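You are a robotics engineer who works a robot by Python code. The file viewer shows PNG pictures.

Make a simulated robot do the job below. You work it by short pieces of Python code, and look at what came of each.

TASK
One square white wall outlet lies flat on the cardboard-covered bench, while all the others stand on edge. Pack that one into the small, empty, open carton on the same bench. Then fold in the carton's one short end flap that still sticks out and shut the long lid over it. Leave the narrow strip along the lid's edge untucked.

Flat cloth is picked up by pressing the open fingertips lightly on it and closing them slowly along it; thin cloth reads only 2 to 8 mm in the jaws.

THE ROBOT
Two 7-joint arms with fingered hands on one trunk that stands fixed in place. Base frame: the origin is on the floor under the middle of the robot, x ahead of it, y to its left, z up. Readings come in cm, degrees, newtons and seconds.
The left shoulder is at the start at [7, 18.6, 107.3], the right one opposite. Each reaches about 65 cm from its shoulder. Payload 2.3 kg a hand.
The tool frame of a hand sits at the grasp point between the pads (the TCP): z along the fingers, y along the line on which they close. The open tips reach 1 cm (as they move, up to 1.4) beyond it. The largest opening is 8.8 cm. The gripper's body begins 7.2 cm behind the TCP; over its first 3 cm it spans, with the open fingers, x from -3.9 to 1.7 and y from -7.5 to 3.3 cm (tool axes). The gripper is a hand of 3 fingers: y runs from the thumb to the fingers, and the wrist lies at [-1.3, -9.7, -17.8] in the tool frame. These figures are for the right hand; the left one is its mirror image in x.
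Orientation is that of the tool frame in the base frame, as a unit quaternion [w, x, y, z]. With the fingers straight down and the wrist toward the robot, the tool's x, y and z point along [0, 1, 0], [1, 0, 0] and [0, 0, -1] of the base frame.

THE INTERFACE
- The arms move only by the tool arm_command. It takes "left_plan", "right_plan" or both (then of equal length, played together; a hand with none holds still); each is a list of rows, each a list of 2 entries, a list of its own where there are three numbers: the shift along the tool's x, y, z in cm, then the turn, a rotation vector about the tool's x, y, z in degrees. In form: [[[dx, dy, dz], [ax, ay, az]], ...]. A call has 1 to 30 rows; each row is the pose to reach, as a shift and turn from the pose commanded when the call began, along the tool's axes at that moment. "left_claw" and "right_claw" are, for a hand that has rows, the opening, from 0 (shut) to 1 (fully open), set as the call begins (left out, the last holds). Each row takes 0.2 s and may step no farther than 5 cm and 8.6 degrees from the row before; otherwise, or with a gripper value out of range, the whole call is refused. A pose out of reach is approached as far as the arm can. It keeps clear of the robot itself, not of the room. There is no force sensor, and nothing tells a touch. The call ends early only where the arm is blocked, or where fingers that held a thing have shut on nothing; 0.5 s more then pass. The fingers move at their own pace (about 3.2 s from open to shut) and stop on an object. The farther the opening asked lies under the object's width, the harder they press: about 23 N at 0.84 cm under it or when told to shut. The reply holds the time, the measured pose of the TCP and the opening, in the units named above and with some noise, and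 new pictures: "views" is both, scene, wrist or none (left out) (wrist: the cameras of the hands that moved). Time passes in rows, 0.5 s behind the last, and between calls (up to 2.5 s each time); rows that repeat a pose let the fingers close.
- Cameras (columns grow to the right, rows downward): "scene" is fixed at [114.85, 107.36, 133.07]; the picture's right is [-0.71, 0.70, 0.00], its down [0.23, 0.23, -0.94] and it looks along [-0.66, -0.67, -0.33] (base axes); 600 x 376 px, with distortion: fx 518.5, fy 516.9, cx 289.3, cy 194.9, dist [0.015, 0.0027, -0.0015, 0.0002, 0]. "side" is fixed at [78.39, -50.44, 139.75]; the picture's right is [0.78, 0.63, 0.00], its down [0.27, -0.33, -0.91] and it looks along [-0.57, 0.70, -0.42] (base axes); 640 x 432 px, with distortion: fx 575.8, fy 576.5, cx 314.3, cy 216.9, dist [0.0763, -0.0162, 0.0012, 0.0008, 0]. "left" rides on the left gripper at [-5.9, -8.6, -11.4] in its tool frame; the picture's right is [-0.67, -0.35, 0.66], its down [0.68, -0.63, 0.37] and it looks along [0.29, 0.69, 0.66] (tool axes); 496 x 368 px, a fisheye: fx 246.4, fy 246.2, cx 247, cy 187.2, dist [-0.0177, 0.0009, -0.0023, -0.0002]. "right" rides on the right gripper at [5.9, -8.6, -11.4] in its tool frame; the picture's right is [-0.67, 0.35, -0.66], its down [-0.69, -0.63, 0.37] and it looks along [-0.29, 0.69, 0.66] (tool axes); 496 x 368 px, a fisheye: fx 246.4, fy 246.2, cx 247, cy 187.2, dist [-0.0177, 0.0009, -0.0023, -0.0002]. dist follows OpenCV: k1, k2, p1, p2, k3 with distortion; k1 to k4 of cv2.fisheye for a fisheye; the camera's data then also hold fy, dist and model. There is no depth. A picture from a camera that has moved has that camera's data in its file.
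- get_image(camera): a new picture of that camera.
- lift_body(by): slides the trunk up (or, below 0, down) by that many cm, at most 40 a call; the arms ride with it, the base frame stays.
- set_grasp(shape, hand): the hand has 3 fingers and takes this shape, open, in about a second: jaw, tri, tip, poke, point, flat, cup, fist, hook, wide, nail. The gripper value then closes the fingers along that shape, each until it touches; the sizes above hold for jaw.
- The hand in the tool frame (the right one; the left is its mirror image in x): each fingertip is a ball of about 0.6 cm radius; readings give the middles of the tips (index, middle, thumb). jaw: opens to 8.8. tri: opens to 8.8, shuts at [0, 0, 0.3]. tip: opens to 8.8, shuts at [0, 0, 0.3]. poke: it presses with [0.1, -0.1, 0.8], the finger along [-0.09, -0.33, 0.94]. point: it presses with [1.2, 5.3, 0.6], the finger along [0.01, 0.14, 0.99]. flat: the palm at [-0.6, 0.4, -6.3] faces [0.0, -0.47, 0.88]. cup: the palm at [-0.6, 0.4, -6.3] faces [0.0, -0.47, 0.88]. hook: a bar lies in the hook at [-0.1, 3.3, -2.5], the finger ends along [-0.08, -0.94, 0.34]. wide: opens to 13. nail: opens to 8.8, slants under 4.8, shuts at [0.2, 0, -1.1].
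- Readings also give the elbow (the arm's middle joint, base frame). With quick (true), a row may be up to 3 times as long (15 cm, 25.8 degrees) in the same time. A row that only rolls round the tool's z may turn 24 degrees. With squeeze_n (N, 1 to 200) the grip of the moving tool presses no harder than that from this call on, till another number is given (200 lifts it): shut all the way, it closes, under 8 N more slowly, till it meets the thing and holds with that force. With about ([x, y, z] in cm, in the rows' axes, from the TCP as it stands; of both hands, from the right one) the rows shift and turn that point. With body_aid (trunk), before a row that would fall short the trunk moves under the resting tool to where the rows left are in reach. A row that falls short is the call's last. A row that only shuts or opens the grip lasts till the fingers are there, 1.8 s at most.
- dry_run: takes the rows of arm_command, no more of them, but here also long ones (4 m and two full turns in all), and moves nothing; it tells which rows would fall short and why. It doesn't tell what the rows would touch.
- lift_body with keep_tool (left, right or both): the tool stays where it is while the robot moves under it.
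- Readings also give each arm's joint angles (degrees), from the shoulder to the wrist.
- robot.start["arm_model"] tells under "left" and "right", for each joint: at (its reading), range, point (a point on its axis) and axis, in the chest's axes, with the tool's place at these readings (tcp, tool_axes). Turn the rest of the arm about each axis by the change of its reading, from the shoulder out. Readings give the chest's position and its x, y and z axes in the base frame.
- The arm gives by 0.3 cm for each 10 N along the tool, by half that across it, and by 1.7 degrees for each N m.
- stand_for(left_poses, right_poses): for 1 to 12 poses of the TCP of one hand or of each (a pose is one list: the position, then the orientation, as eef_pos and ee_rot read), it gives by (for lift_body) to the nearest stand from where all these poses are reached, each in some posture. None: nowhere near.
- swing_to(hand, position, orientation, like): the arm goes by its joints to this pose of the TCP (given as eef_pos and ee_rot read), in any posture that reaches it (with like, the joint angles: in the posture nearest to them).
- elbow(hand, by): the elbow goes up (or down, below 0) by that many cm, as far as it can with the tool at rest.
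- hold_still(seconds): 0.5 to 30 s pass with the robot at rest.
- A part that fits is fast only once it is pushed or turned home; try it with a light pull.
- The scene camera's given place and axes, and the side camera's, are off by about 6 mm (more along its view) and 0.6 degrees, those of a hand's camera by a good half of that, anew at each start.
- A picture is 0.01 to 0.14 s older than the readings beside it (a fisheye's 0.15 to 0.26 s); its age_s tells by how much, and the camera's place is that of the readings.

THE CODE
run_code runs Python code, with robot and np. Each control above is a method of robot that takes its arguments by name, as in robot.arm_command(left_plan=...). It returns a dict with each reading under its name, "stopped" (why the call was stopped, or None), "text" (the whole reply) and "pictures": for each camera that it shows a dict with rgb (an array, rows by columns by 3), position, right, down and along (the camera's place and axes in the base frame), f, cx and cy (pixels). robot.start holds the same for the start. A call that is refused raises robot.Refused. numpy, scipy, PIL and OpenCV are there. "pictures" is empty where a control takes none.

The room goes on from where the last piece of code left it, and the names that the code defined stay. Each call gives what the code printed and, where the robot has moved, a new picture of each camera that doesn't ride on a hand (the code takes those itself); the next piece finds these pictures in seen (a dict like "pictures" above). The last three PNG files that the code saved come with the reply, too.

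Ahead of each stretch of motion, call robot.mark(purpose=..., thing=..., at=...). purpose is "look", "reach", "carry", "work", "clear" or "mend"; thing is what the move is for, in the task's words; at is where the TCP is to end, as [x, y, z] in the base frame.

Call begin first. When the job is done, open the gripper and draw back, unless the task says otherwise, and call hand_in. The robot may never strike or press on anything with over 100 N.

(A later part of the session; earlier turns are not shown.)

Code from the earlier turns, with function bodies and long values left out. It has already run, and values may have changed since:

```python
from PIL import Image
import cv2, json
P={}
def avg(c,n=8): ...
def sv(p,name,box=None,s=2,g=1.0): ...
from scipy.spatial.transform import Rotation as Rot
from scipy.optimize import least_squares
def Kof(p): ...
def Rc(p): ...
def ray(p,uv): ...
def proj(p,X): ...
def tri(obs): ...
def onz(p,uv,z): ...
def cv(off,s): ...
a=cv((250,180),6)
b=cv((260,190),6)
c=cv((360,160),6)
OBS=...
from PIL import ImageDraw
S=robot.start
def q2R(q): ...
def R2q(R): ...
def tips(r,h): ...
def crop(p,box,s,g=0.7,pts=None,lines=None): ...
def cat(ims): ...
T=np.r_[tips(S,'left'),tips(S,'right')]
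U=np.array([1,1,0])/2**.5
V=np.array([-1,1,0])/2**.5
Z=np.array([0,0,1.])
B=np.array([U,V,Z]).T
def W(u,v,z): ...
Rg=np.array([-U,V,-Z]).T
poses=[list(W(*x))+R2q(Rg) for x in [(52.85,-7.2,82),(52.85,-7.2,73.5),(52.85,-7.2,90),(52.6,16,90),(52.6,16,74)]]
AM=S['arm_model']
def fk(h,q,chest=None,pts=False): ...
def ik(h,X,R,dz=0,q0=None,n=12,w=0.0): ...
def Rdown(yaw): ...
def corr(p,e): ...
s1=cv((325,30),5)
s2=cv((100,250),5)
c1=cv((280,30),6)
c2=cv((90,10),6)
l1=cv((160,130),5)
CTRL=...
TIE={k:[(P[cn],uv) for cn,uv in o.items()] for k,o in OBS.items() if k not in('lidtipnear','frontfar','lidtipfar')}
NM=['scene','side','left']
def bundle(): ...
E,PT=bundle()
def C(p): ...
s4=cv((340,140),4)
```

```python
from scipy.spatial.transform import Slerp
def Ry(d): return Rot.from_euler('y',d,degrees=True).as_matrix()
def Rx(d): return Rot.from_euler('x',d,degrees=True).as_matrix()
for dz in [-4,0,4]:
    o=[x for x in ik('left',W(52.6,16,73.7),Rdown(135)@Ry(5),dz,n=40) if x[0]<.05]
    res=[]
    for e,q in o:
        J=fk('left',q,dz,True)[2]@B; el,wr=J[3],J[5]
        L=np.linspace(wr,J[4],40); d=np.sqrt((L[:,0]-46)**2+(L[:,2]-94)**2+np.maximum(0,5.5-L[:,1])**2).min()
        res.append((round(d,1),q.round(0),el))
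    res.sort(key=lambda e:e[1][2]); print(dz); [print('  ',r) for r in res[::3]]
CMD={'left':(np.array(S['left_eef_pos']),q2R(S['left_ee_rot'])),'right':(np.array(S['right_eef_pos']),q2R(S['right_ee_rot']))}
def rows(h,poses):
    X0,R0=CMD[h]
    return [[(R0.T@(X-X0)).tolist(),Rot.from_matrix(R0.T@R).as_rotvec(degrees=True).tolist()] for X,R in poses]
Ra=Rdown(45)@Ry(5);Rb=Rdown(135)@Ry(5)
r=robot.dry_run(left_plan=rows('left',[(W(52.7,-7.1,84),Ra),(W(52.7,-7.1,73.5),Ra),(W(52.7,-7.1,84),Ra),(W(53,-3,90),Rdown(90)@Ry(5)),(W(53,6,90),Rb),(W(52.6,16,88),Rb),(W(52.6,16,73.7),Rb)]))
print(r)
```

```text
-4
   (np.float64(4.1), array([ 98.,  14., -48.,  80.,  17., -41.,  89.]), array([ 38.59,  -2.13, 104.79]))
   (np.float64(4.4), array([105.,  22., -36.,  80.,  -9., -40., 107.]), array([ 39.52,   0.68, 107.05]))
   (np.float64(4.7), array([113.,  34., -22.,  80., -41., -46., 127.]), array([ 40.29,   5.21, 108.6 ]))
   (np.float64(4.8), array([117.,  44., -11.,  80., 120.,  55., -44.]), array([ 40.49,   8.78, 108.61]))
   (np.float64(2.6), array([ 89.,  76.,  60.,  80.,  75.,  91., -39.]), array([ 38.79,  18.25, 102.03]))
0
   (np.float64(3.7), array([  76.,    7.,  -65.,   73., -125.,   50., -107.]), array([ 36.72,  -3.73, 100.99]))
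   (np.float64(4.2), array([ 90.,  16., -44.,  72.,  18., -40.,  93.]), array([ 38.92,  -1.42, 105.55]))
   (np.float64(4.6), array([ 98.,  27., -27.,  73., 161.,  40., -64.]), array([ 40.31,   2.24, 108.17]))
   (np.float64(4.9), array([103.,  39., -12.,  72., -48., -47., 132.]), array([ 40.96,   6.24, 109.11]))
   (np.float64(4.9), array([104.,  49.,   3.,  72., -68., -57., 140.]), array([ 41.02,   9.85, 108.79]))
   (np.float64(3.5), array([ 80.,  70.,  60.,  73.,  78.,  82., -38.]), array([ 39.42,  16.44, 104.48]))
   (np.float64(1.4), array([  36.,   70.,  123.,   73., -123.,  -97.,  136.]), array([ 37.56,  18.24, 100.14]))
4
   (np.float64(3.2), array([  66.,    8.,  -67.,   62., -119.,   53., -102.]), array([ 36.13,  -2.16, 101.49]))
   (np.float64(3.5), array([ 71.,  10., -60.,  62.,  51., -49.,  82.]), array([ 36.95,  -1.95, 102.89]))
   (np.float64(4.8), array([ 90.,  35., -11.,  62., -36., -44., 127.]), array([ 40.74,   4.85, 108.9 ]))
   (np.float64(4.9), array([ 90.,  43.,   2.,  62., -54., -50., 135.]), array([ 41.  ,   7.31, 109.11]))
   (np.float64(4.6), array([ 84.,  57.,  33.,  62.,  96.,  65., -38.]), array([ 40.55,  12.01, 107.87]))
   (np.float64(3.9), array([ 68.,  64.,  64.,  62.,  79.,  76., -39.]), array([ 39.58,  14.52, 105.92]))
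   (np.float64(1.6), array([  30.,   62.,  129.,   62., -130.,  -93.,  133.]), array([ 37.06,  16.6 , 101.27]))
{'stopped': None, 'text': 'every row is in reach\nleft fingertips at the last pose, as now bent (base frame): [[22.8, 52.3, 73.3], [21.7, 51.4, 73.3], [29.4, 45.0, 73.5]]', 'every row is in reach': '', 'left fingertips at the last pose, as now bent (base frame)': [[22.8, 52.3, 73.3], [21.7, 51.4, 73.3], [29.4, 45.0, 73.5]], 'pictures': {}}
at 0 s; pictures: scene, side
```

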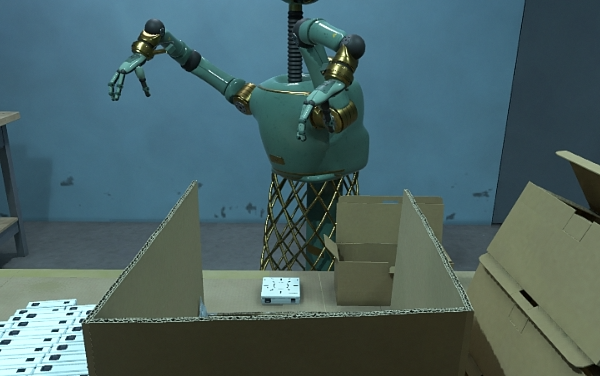

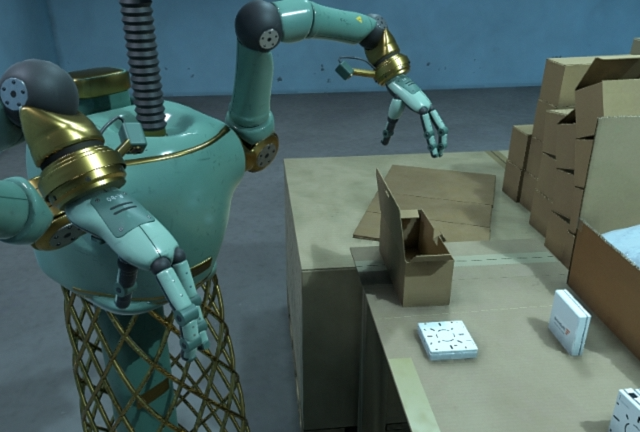

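```python
from scipy.interpolate import PchipInterpolator
def path(h,wps,vl=3.0,va=7.0,ease=True):
    pts=[CMD[h]]+list(wps); Xs=np.array([p[0] for p in pts]); Rs=Rot.from_matrix([p[1] for p in pts])
    d=[max(np.linalg.norm(Xs[i+1]-Xs[i])/vl,np.degrees((Rs[i].inv()*Rs[i+1]).magnitude())/va,1e-3) for i in range(len(wps))]
    s=np.r_[0,np.cumsum(d)]; n=int(np.ceil(s[-1]+(1.4 if ease else 0)))
    w=np.ones(n)
    if ease and n>=4: w[0]=.5;w[-1]=.35;w[-2]=.75
    t=np.minimum(np.cumsum(w)/w.sum()*s[-1],s[-1])
    return list(zip(PchipInterpolator(s,Xs)(t),Slerp(s,Rs)(t).as_matrix()))
LAST=S
def show(r,h='left'):
    print('t',r['clock'],'stopped',r['stopped'],'uvz',B.T@np.array(r[h+'_eef_pos']),'cmd',B.T@CMD[h][0],'roterr',Rot.from_matrix(CMD[h][1].T@q2R(r[h+'_ee_rot'])).as_rotvec(degrees=True),'w',r[h+'_gripper_width'])
    print(' q',r[h+'_joint angles'],'elbow',B.T@np.array(r[h+'_elbow']),'chest',r['chest position']); print(' tips',r[h+'_fingertips'],(tips(r,h)@B).round(2).tolist())
def play(h,ps,claw=None,**kw):
    global LAST
    a={h+'_plan':rows(h,ps)}
    if claw is not None: a[h+'_claw']=claw
    r=robot.arm_command(**a,**kw); CMD[h]=ps[-1]; LAST=r; show(r,h)
    if r['stopped']: print(r['text'])
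    return r
def pic(cn,n=3):
    p=avg(cn,n); p['name']=cn; return p
tgt=W(52.7,-7.1,81)
robot.mark(purpose='reach',thing='the wall outlet that lies flat',at=W(52.7,-7.1,73.5).tolist())
r=robot.set_grasp(shape='wide',hand='left'); show(r)
r=play('left',path('left',[(tgt,Ra)]),claw=0.85)
L1=pic('left'); S1=pic('side')
OUT=[PT[k] for k in('oA','oB','oC','oD')]
crop(C(L1),(0,0,496,368),2.5,1,pts=np.r_[OUT,tips(r,'left')]).save('a.png')
crop(C(S1),(340,140,540,380),5,.8,pts=np.r_[OUT,tips(r,'left')]).save('b.png')
```

```text
t 0.9 stopped None uvz [ 45.37   0.66 108.36] cmd [ 45.35   0.64 108.33] roterr [0. 0. 0.] w 12.64
 q [161.0, -17.4, -70.4, 112.6, -117.9, 71.5, 95.1] elbow [ 20.17  -1.   128.48] chest [0.36, -0.06, 107.33]
 tips [[-0.53, 6.99, -1.12], [0.94, 6.77, -0.84], [0.05, -7.02, -1.19]] [[49.94, -4.66, 109.46], [50.82, -3.46, 109.18], [40.44, 5.66, 109.57]]
t 4.3 stopped None uvz [52.62 -7.32 81.01] cmd [52.7 -7.1 81. ] roterr [-0.2  -0.08  0.21] w 11.08
 q [114.5, -17.4, -33.8, 106.1, -34.9, 11.1, 86.3] elbow [ 29.2  -10.63 114.75] chest [0.56, -0.19, 107.29]
 tips [[-0.48, 6.15, -0.46], [0.88, 6.1, -0.25], [0.04, -6.07, -0.61]] [[58.76, -7.86, 81.45], [58.72, -6.49, 81.35], [46.54, -7.31, 81.6]]
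at 4 s; pictures: scene, side, a.png, b.png
```

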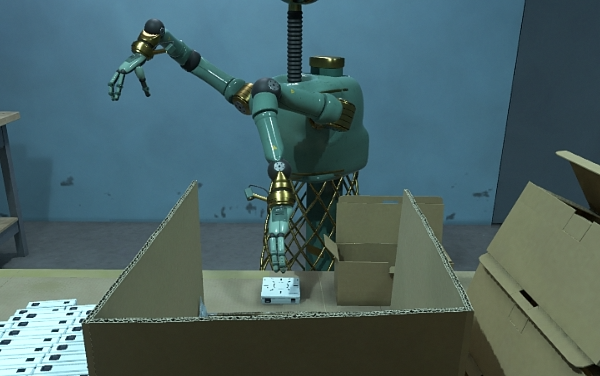

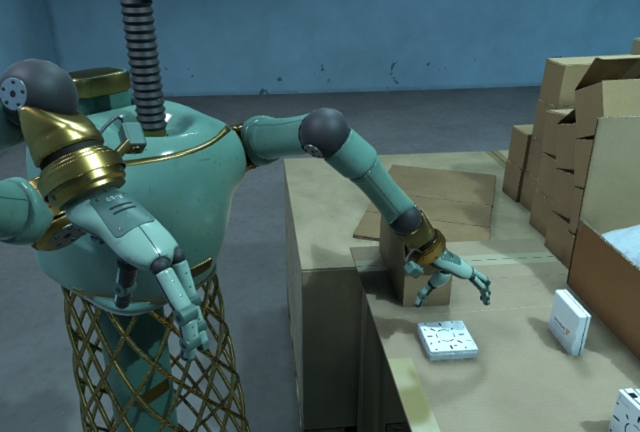

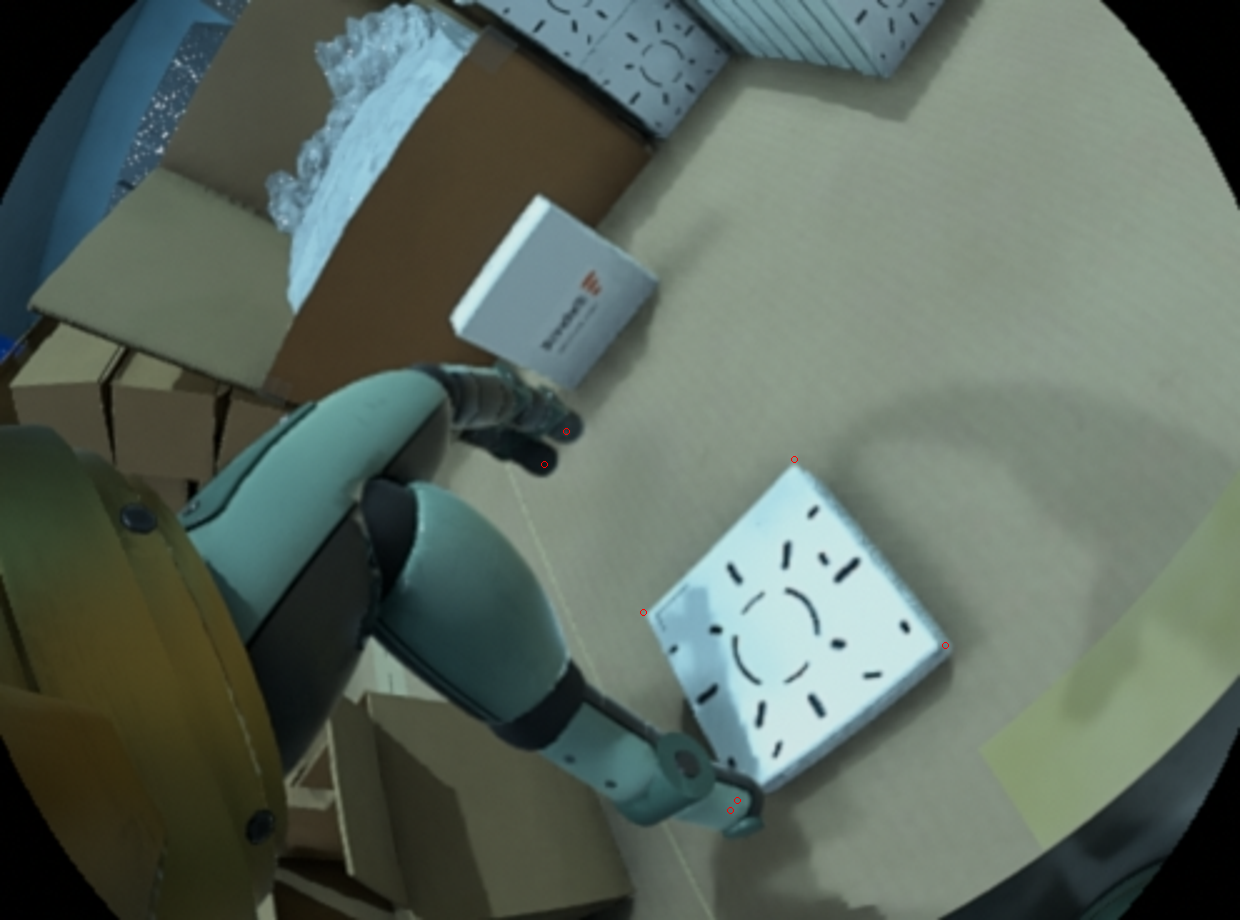

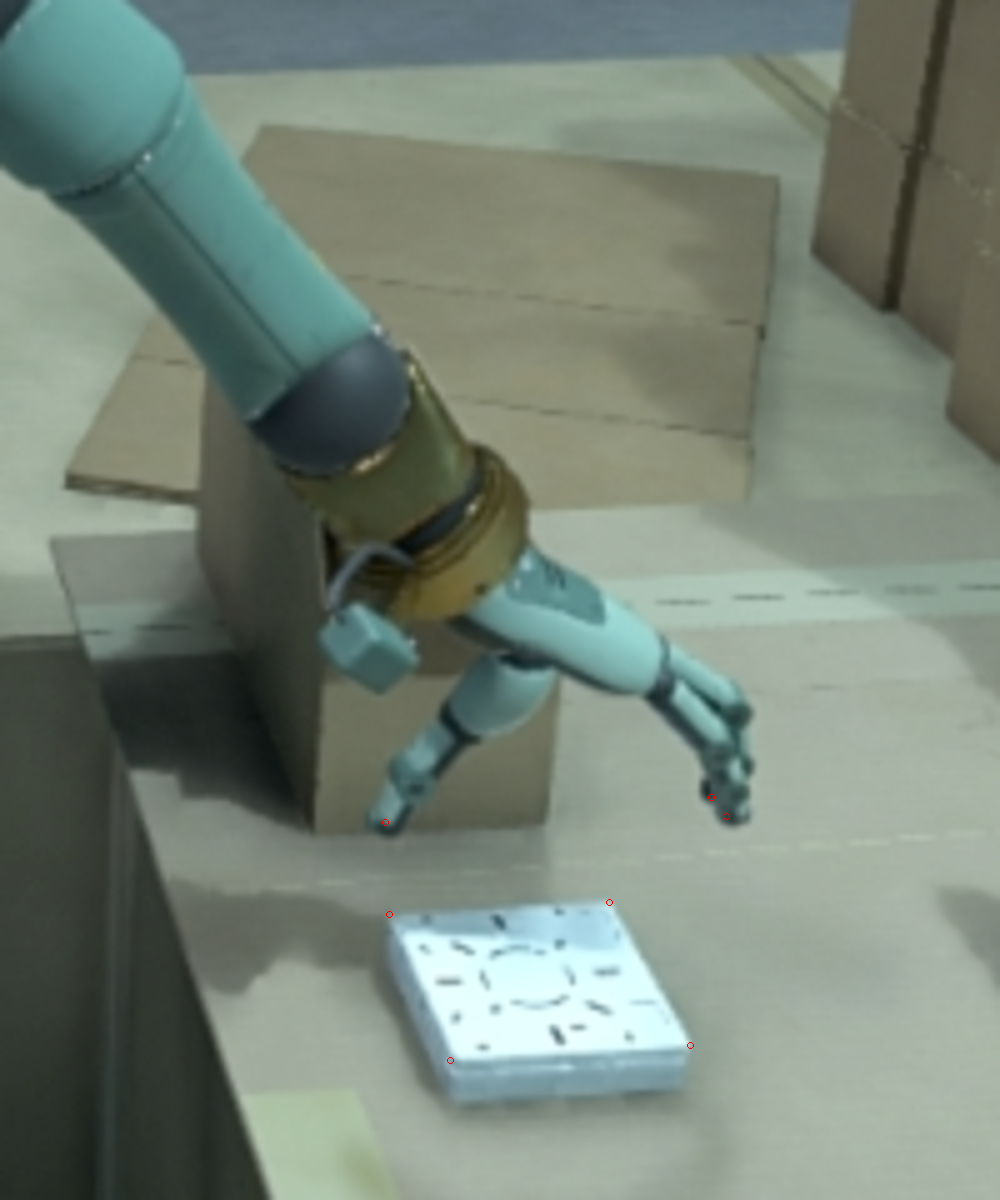

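```python
l=cv((0,0),2.5); s5=cv((340,140),5); T1=tips(LAST,'left')
for k,uv in dict(oB=l(646,613),oC=l(795,462),oD=l(946,646),backbot=l(634,893),flapB=l(352,875)).items():
    print(k,proj(C(L1),PT[k])[0]-uv); TIE[k].append((L1,uv))
TIE['oM']=[(L1,l(776,636)),(P['side'],c(513,1053)),(P['left'],b(517,249)),(P['scene'],a(186,633))]
CTRL+=[(L1,T1[0],l(567,428),1),(L1,T1[1],l(542,460),1),(S1,T1[2],s5(387,819),1),(S1,T1[0],s5(732,808),1.5)]
E,PT=bundle(); print(E)
for k in PT: print(k,B.T@PT[k])
r=robot.get_image(camera='left'); print([k for k in r])
```

```text
oB [-0.85 -0.12]
oC [-0.3  -1.16]
oD [-0.32 -0.26]
backbot [-1.55  0.11]
flapB [-3.51  0.26]
rms 0.44835711162001235
{'scene': array([ 0.24,  0.05, -0.38, -0.15,  0.22, -0.22]), 'side': array([-0.14,  0.03, -0.19, -0.35, -0.06,  0.14]), 'left': array([-0.02, -0.14, -0.38,  0.15,  0.41, -0.04])}
oA [48.38 -2.73 74.08]
oB [56.95 -2.77 74.08]
oC [ 56.91 -11.31  74.06]
oD [ 48.23 -11.36  74.09]
oCb [ 56.91 -11.22  72.09]
frontbot [57.35  5.44 72.14]
fronttop [57.12  5.32 82.79]
backtop [47.66  5.65 82.68]
backbot [47.66  5.64 72.1 ]
flapB [48.74  2.71 85.51]
flapF [55.43  2.68 85.54]
slot [46.03 17.85 92.31]
oM [52.35 -7.05 74.14]
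['stopped', 'text', 'taken', 'pictures']
at 4 s; pictures: none, as the robot has not moved
```

```python
g=W(52.68,-6.95,73.3)
robot.mark(purpose='reach',thing='the wall outlet that lies flat',at=g.tolist())
r=play('left',path('left',[(g,Ra)],vl=2.2),claw=0.78)
r=play('left',[(g,Ra)],claw=0.5,squeeze_n=15)
L2=pic('left'); S2=pic('side')
OUT=[PT[k] for k in('oA','oB','oC','oD')]
crop(C(L2),(0,0,496,368),2.5,1,pts=np.r_[OUT,tips(r,'left')]).save('a.png')
crop(C(S2),(380,240,520,380),6,.8,pts=np.r_[OUT,tips(r,'left')]).save('b.png')
```

```text
t 5.8 stopped None uvz [52.66 -6.85 73.2 ] cmd [52.68 -6.95 73.3 ] roterr [-0.27  0.07  0.21] w 10.23
 q [93.5, -19.2, -40.5, 95.5, -22.4, 16.0, 87.1] elbow [ 29.39 -11.71 106.94] chest [0.56, -0.19, 107.3]
 tips [[-0.47, 5.65, -0.19], [0.9, 5.7, -0.23], [0.03, -5.68, -0.19]] [[58.31, -7.36, 73.37], [58.36, -6.0, 73.53], [46.98, -6.82, 73.37]]
t 7.0 stopped None uvz [52.66 -6.89 73.14] cmd [52.68 -6.95 73.3 ] roterr [-0.2  -0.08  0.21] w 7.82
 q [93.7, -19.0, -40.3, 95.4, -22.7, 15.9, 87.0] elbow [ 29.45 -11.67 106.91] chest [0.47, -0.24, 107.26]
 tips [[-0.53, 4.79, 0.18], [0.82, 4.75, 0.25], [-0.02, -4.85, 0.13]] [[57.45, -7.43, 72.93], [57.41, -6.07, 72.98], [47.81, -6.88, 72.99]]
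at 7 s; pictures: scene, side, a.png, b.png
```

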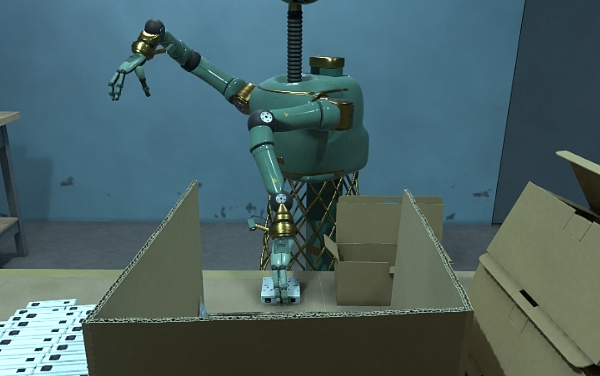

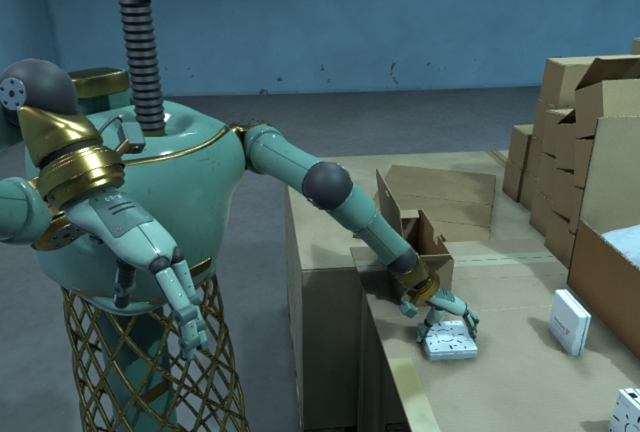

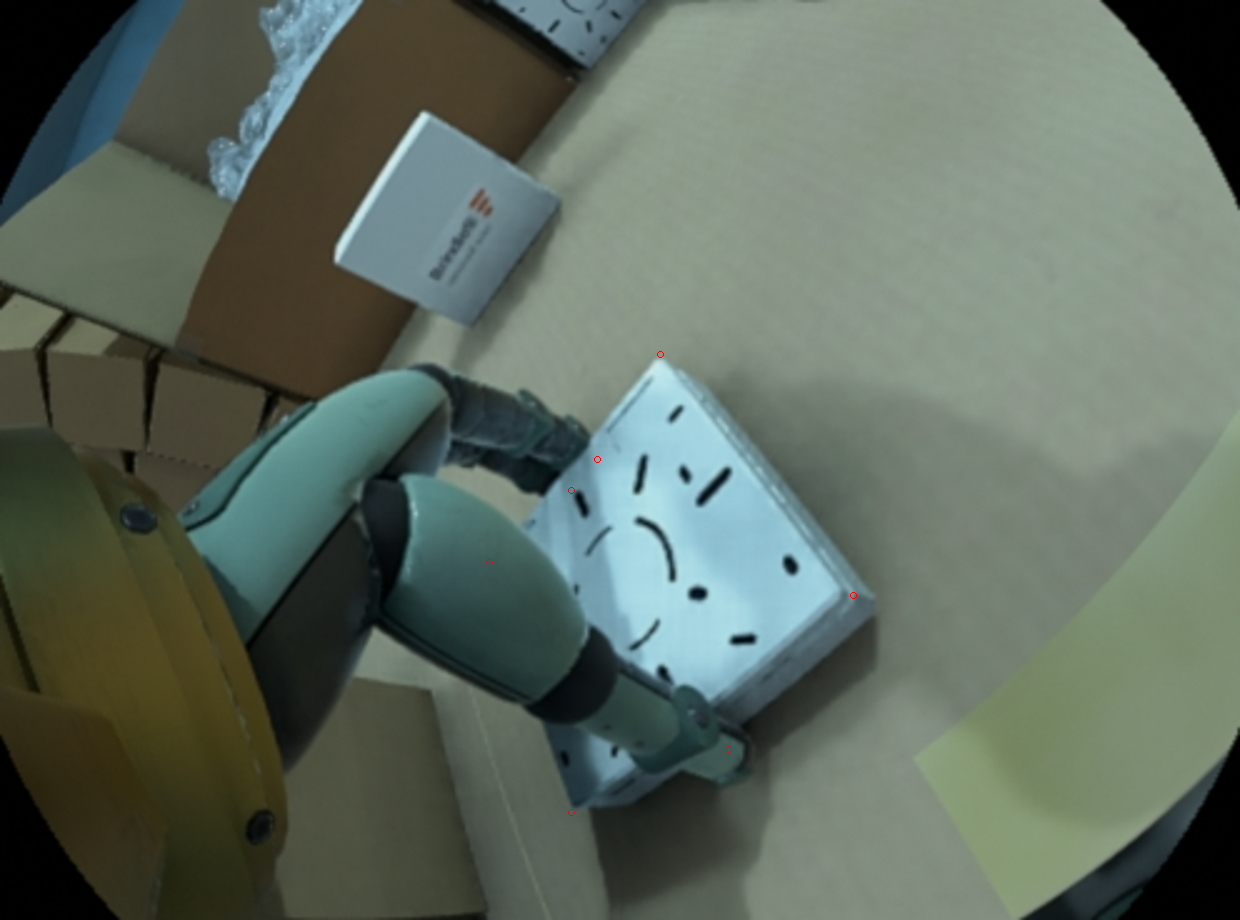

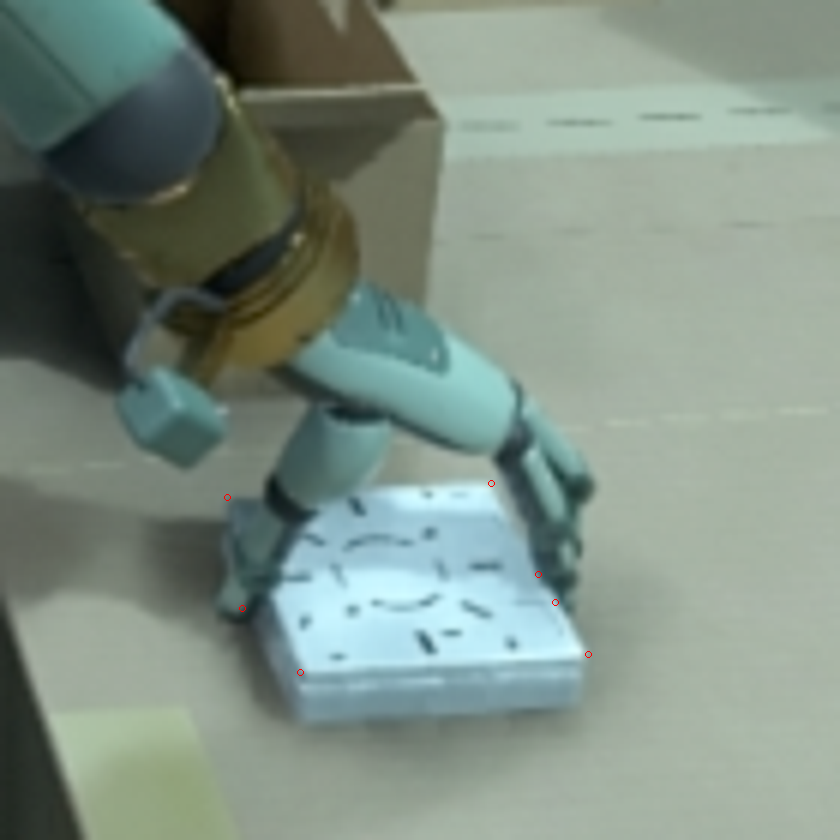

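```python
G=LAST
wp=[(W(52.7,-6.95,77),Ra),(W(53.3,-6,86.5),Rdown(72)@Ry(5)),(W(54.3,0,89.5),Rdown(97)@Ry(5)),(W(53.8,10,89.5),Rdown(124)@Ry(5)),(W(52.6,16,86),Rb)]
ps=path('left',wp,vl=2.8,va=7); print(len(ps))
d=robot.dry_run(left_plan=rows('left',ps)); print(d['text'])
if 'every row is in reach' in d['text']:
    robot.mark(purpose='carry',thing='the wall outlet into the small carton',at=W(52.6,16,73.5).tolist())
    r=play('left',ps)
    L3=pic('left'); S3=pic('side'); C3=pic('scene')
    rim=[W(47.66,5.55,82.7),W(57.25,5.4,82.7),W(57.35,29.8,82.7),W(47.75,29.9,82.7)]
    RL=[(rim[i],rim[(i+1)%4]) for i in range(4)]
    crop(C(L3),(0,0,496,368),2.5,.8,lines=RL).save('a.png')
    crop(C(S3),(360,150,490,320),6,.7,pts=rim).save('b.png')
    crop(C(C3),(300,130,460,320),5,.7,pts=rim).save('c.png')
```

```text
17
every row is in reach
left fingertips at the last pose, as now bent (base frame): [[22.8, 52.3, 85.6], [21.9, 51.2, 85.6], [29.2, 45.1, 85.7]]
t 11.5 stopped None uvz [52.56 16.2  85.75] cmd [52.6 16.  86. ] roterr [ 0.09 -0.13 -0.07] w 8.22
 q [123.3, 18.1, -43.8, 89.3, -13.2, -44.4, 102.1] elbow [ 37.41   0.91 117.13] chest [0.52, 0.07, 107.39]
 tips [[-0.42, 4.91, 0.23], [0.93, 4.69, 0.31], [-0.02, -4.85, 0.13]] [[52.95, 21.11, 85.48], [51.6, 20.89, 85.51], [52.57, 11.35, 85.63]]
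at 12 s; pictures: scene, side, a.png, b.png, c.png
```

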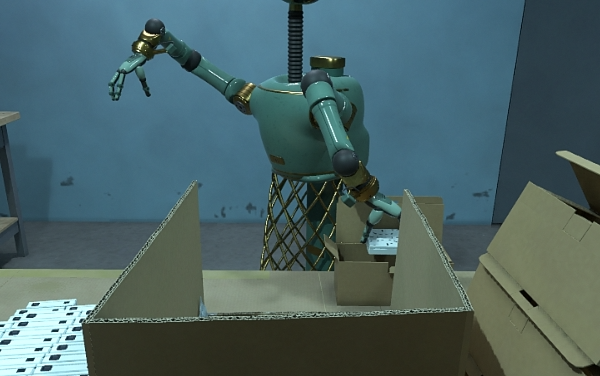

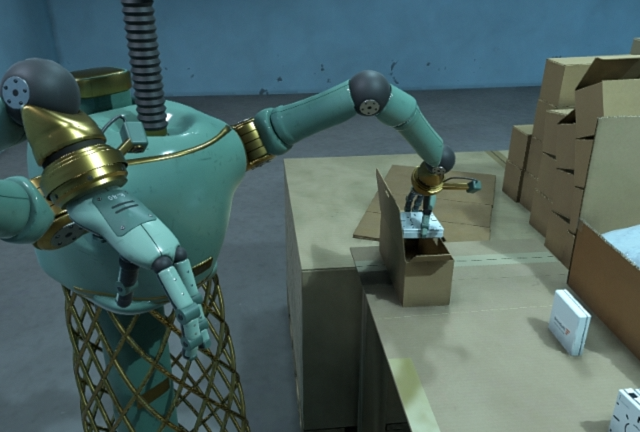

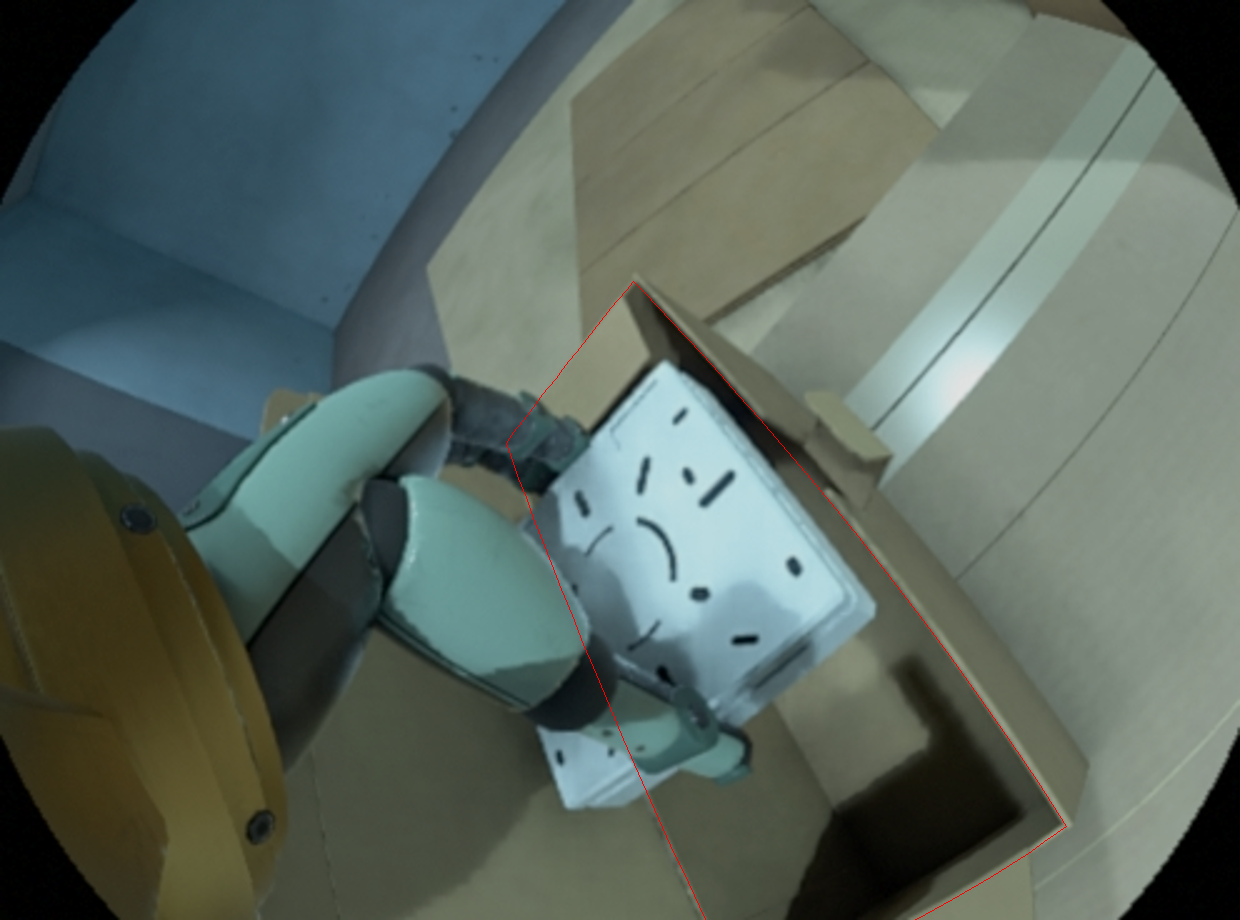

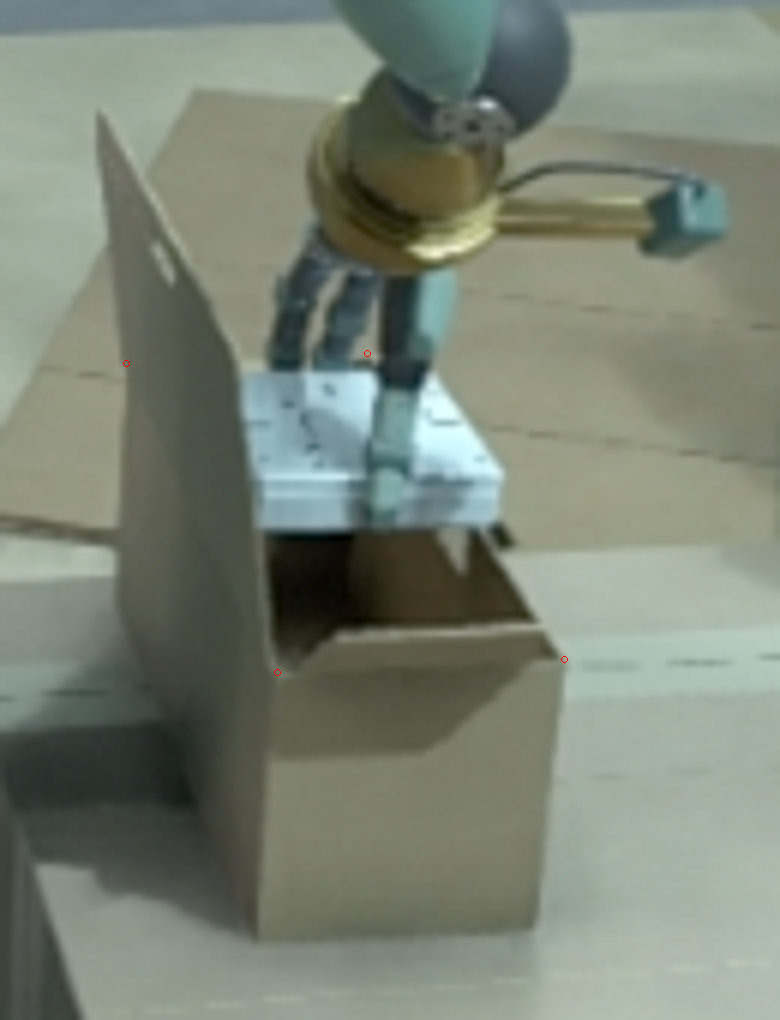

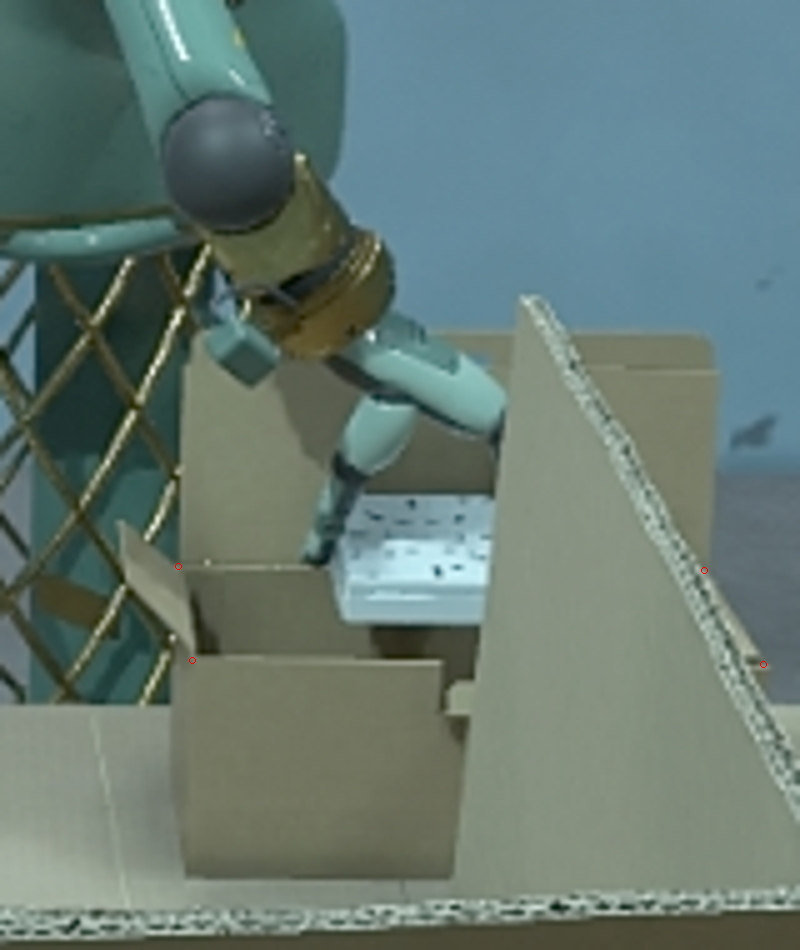

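```python
s6=cv((360,150),6);c5=cv((300,130),5)
ob=[(L3,(1,1,1),l(667,360)),(L3,(1,-1,1),l(853,597)),(L3,(-1,-1,1),l(567,809)),(L3,(1,-1,-1),l(877,610)),(L3,(-1,-1,-1),l(628,806)),
(S3,(1,-1,1),s6(502,472)),(S3,(1,-1,-1),s6(498,522)),(S3,(1,1,1),s6(432,372)),(C3,(1,-1,1),c5(345,590)),(C3,(1,-1,-1),c5(345,622))]
def corner(x,s): return B@(x[:3]+Rot.from_rotvec(x[3:6],degrees=True).apply(np.array(s)*[x[6],x[6],1.0]))
f=lambda x:np.concatenate([proj(C(p),corner(x,s))[0]-uv for p,s,uv in ob]+[[(x[6]-4.28)/.03]])
s=least_squares(f,[52.6,16,86,0,0,0,4.3]); print(s.x,s.fun)
for sg in [(1,1,-1),(1,-1,-1),(-1,1,-1),(-1,-1,-1),(1,-1,1),(-1,-1,1)]: print(sg,B.T@corner(s.x,sg))
for n,uv in dict(fnear=l(1070,826),fin=l(1061,822),fmid_in=l(900,594),fmid_out=l(907,589),ffar=l(636,275),back1=l(700,915),back2=l(656,825),farflap=l(652,360)).items(): print(n,B.T@onz(C(L3),uv,82.7))
for n,uv in dict(floorF=l(1022,814),floorB=l(875,895),outF=l(1088,765)).items(): print(n,B.T@onz(C(L3),uv,72.3))
crop(C(L3),(200,90,450,368),4.5,.7).save('a.png')
print(B.T@tri([(C(S3),s6(678,260)),(C(C3),c5(252,387))])[0],B.T@tri([(C(S3),s6(405,185)),(C(C3),c5(335,292))])[0], B.T@L3['position'])
```

```text
[52.72 16.18 85.44  0.16  2.94 -0.05  4.27] [-0.59  0.23 -1.48 -0.4   1.16 -0.01  2.03  0.51 -1.62 -0.22  0.86  0.84  0.13  1.13  0.6  -0.02  0.68 -1.08  0.12  0.77 -0.24]
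(1, 1, -1) [56.94 20.46 84.24]
(1, -1, -1) [56.93 11.91 84.21]
(-1, 1, -1) [48.41 20.46 84.67]
(-1, -1, -1) [48.4  11.92 84.65]
(1, -1, 1) [57.03 11.9  86.21]
(-1, -1, 1) [48.5  11.91 86.65]
fnear [57.32  5.35 82.7 ]
fin [57.2   5.57 82.7 ]
fmid_in [57.22 12.45 82.7 ]
fmid_out [57.43 12.42 82.7 ]
ffar [57.61 29.95 82.7 ]
back1 [47.55  8.32 82.7 ]
back2 [47.48 11.49 82.7 ]
farflap [55.78 25.35 82.7 ]
floorF [54.31  5.47 72.3 ]
floorB [47.43  5.94 72.3 ]
outF [57.36  5.36 72.3 ]
[60.05  7.01 96.29] [52.29 11.29 97.62] [59.49  7.63 96.68]
at 12 s; pictures: a.png
```

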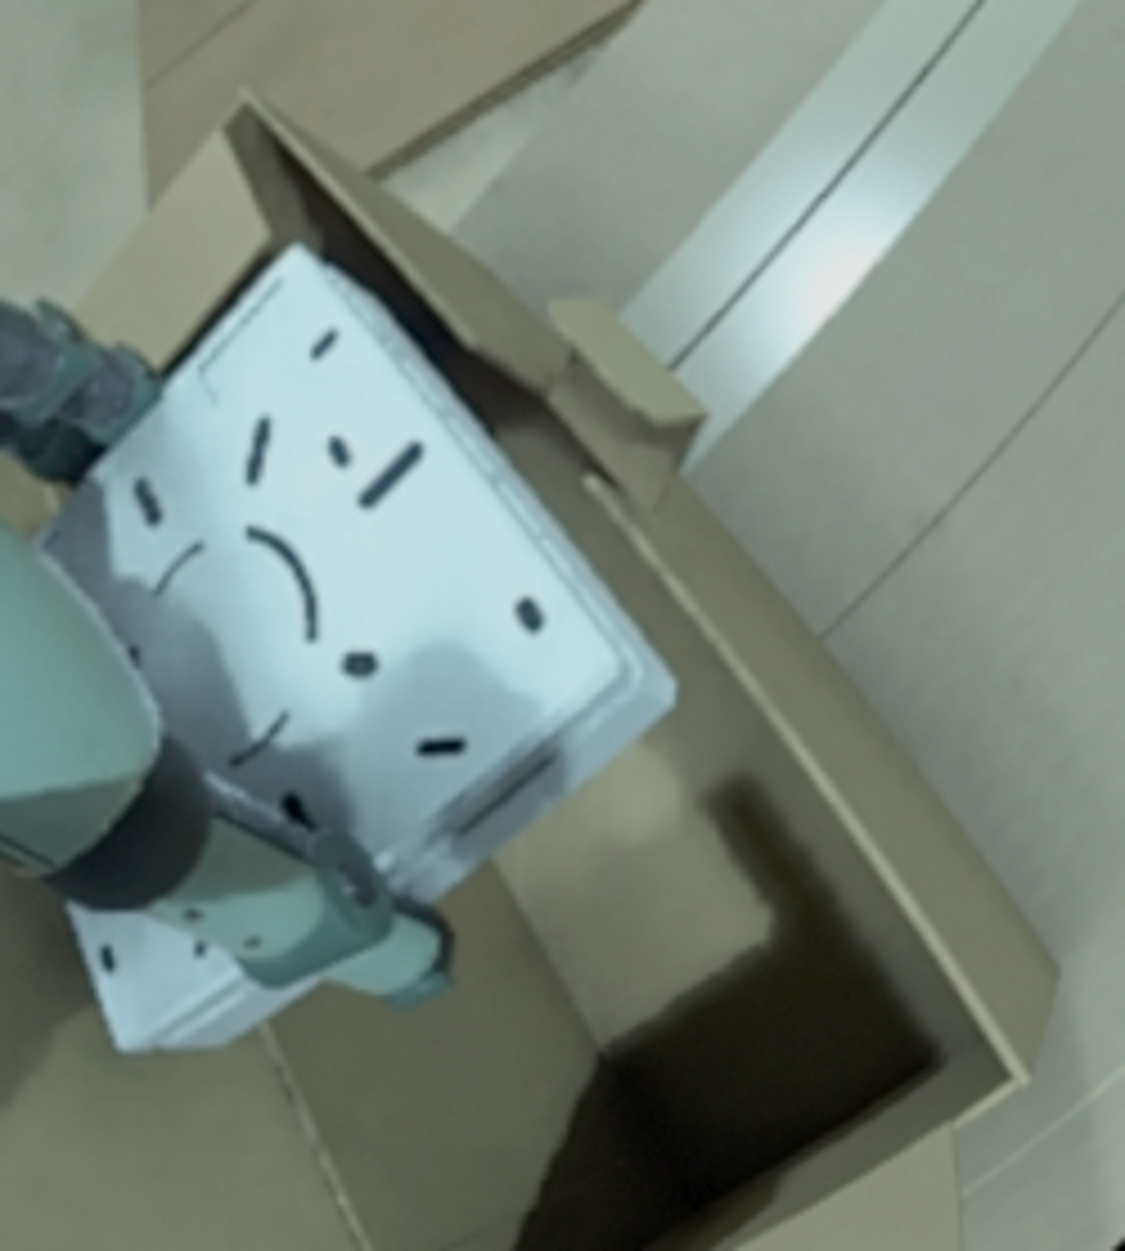

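```python
Rb2=Rdown(134.6)@Ry(4)
ps=path('left',[(W(52.43,16.1,84),Rb2),(W(52.43,16.2,73.65),Rb2)],vl=1.6)
robot.mark(purpose='carry',thing='the wall outlet into the small carton',at=ps[-1][0].tolist())
r=play('left',ps)
L4=pic('left'); S4=pic('side'); C4=pic('scene')
CP=[PT[k] for k in ('frontbot','fronttop','backtop','backbot','flapB','flapF','slot')]
crop(C(L4),(0,0,496,368),2.5,.6,lines=RL).save('a.png')
crop(C(S4),(360,150,490,320),6,.7,pts=CP).save('b.png')
crop(C(C4),(300,130,460,320),5,.7,pts=CP).save('c.png')
```

```text
t 13.9 stopped None uvz [52.51 16.05 73.68] cmd [52.43 16.2  73.65] roterr [ 0.13 -0.1   0.04] w 8.22
 q [97.8, 23.6, -32.1, 76.6, -10.6, -34.9, 111.6] elbow [ 39.85   0.83 107.94] chest [0.46, 0.02, 107.26]
 tips [[-0.42, 4.91, 0.23], [0.93, 4.69, 0.31], [-0.02, -4.85, 0.13]] [[52.95, 20.96, 73.41], [51.6, 20.75, 73.42], [52.48, 11.2, 73.56]]
at 14 s; pictures: scene, side, a.png, b.png, c.png
```

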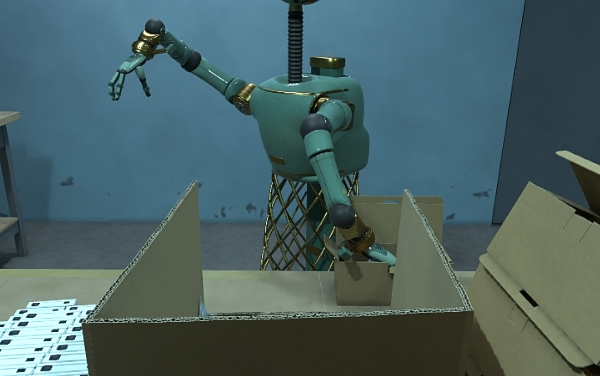

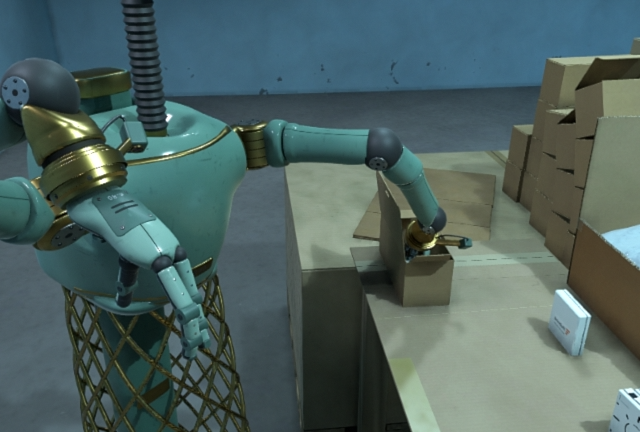

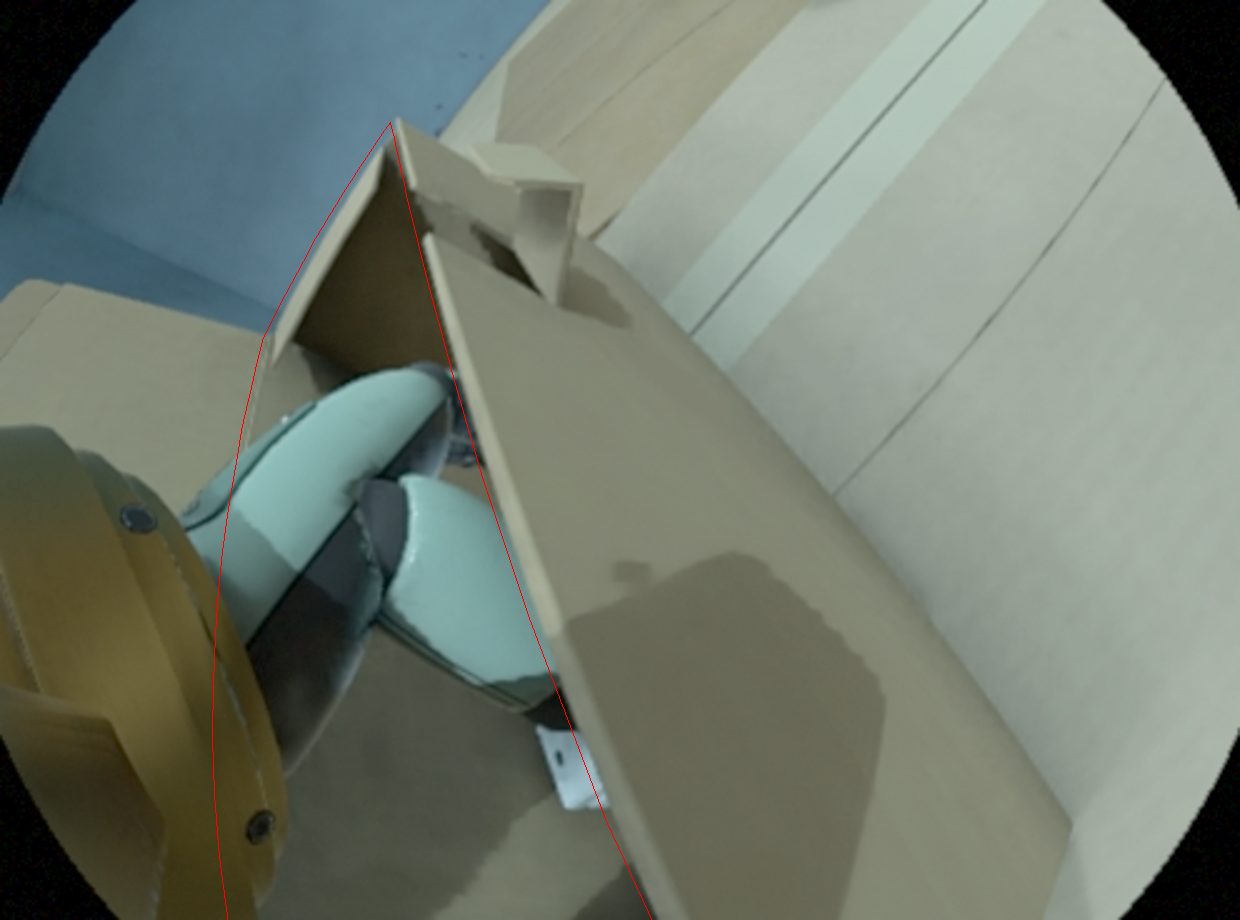

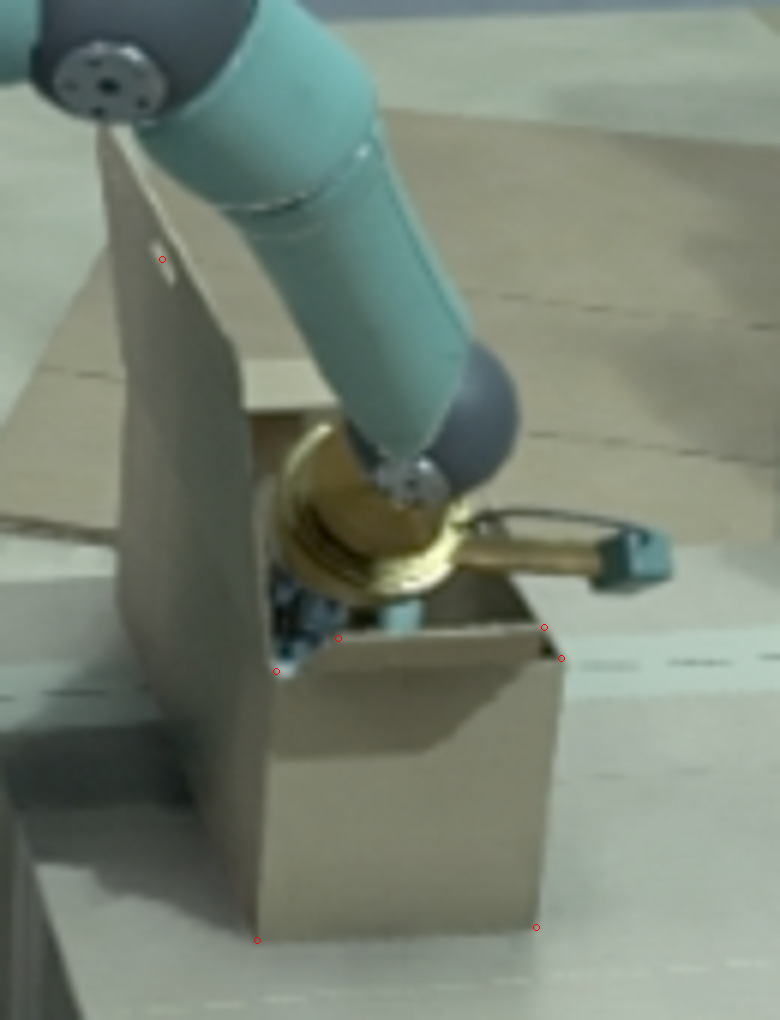

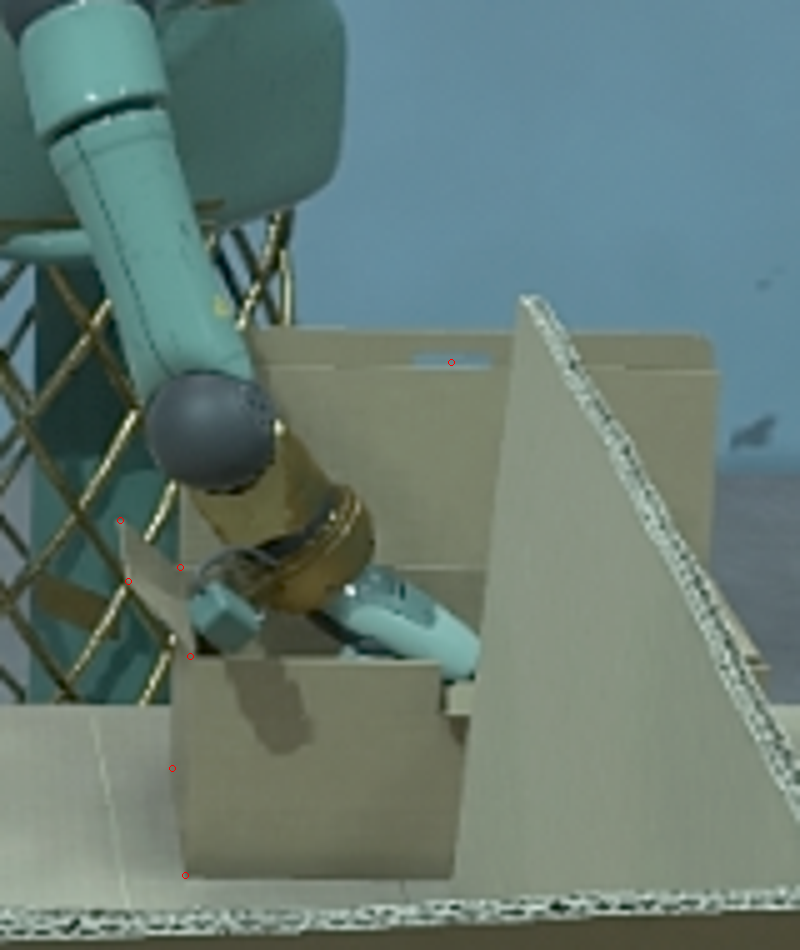

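```python
g=W(52.43,16.2,73.35)
r=play('left',[(g,Rb2)])
up=W(52.6,15.5,87)
robot.mark(purpose='clear',thing='the wall outlet in the carton',at=up.tolist())
ps=[(g,Rb2)]+path('left',[(W(52.43,16.2,80),Rb2),(up,Rb2)],vl=2.6)
r=play('left',ps,claw=0.76)
L5=pic('left'); S5=pic('side'); C5=pic('scene')
crop(C(L5),(0,0,496,368),2.5,.6,lines=RL).save('a.png')
cat([crop(C(S5),(360,150,490,320),5,.7,pts=CP),crop(C(C5),(300,130,460,320),4.5,.7,pts=CP)]).save('b.png')
```

```text
t 14.4 stopped None uvz [52.35 16.05 73.52] cmd [52.43 16.2  73.35] roterr [-0.34 -0.17  0.24] w 8.17
 q [97.1, 23.7, -32.0, 75.9, -10.6, -35.0, 111.7] elbow [ 40.16   0.69 107.72] chest [0.33, -0.13, 107.23]
 tips [[-0.42, 4.91, 0.23], [0.93, 4.69, 0.31], [0.01, -4.91, 0.18]] [[52.81, 20.96, 73.29], [51.46, 20.75, 73.3], [52.28, 11.14, 73.31]]
t 17.4 stopped None uvz [52.71 15.47 86.67] cmd [52.6 15.5 87. ] roterr [ 0.13 -0.1   0.15] w 10.01
 q [125.7, 16.8, -43.2, 90.5, -15.3, -45.0, 104.0] elbow [ 36.68   0.9  118.85] chest [0.46, 0.01, 107.41]
 tips [[-0.57, 5.47, -0.06], [0.9, 5.56, 0.03], [0.03, -5.57, -0.23]] [[53.33, 20.94, 86.68], [51.86, 21.04, 86.69], [52.64, 9.9, 86.92]]
at 17 s; pictures: scene, side, a.png, b.png
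```

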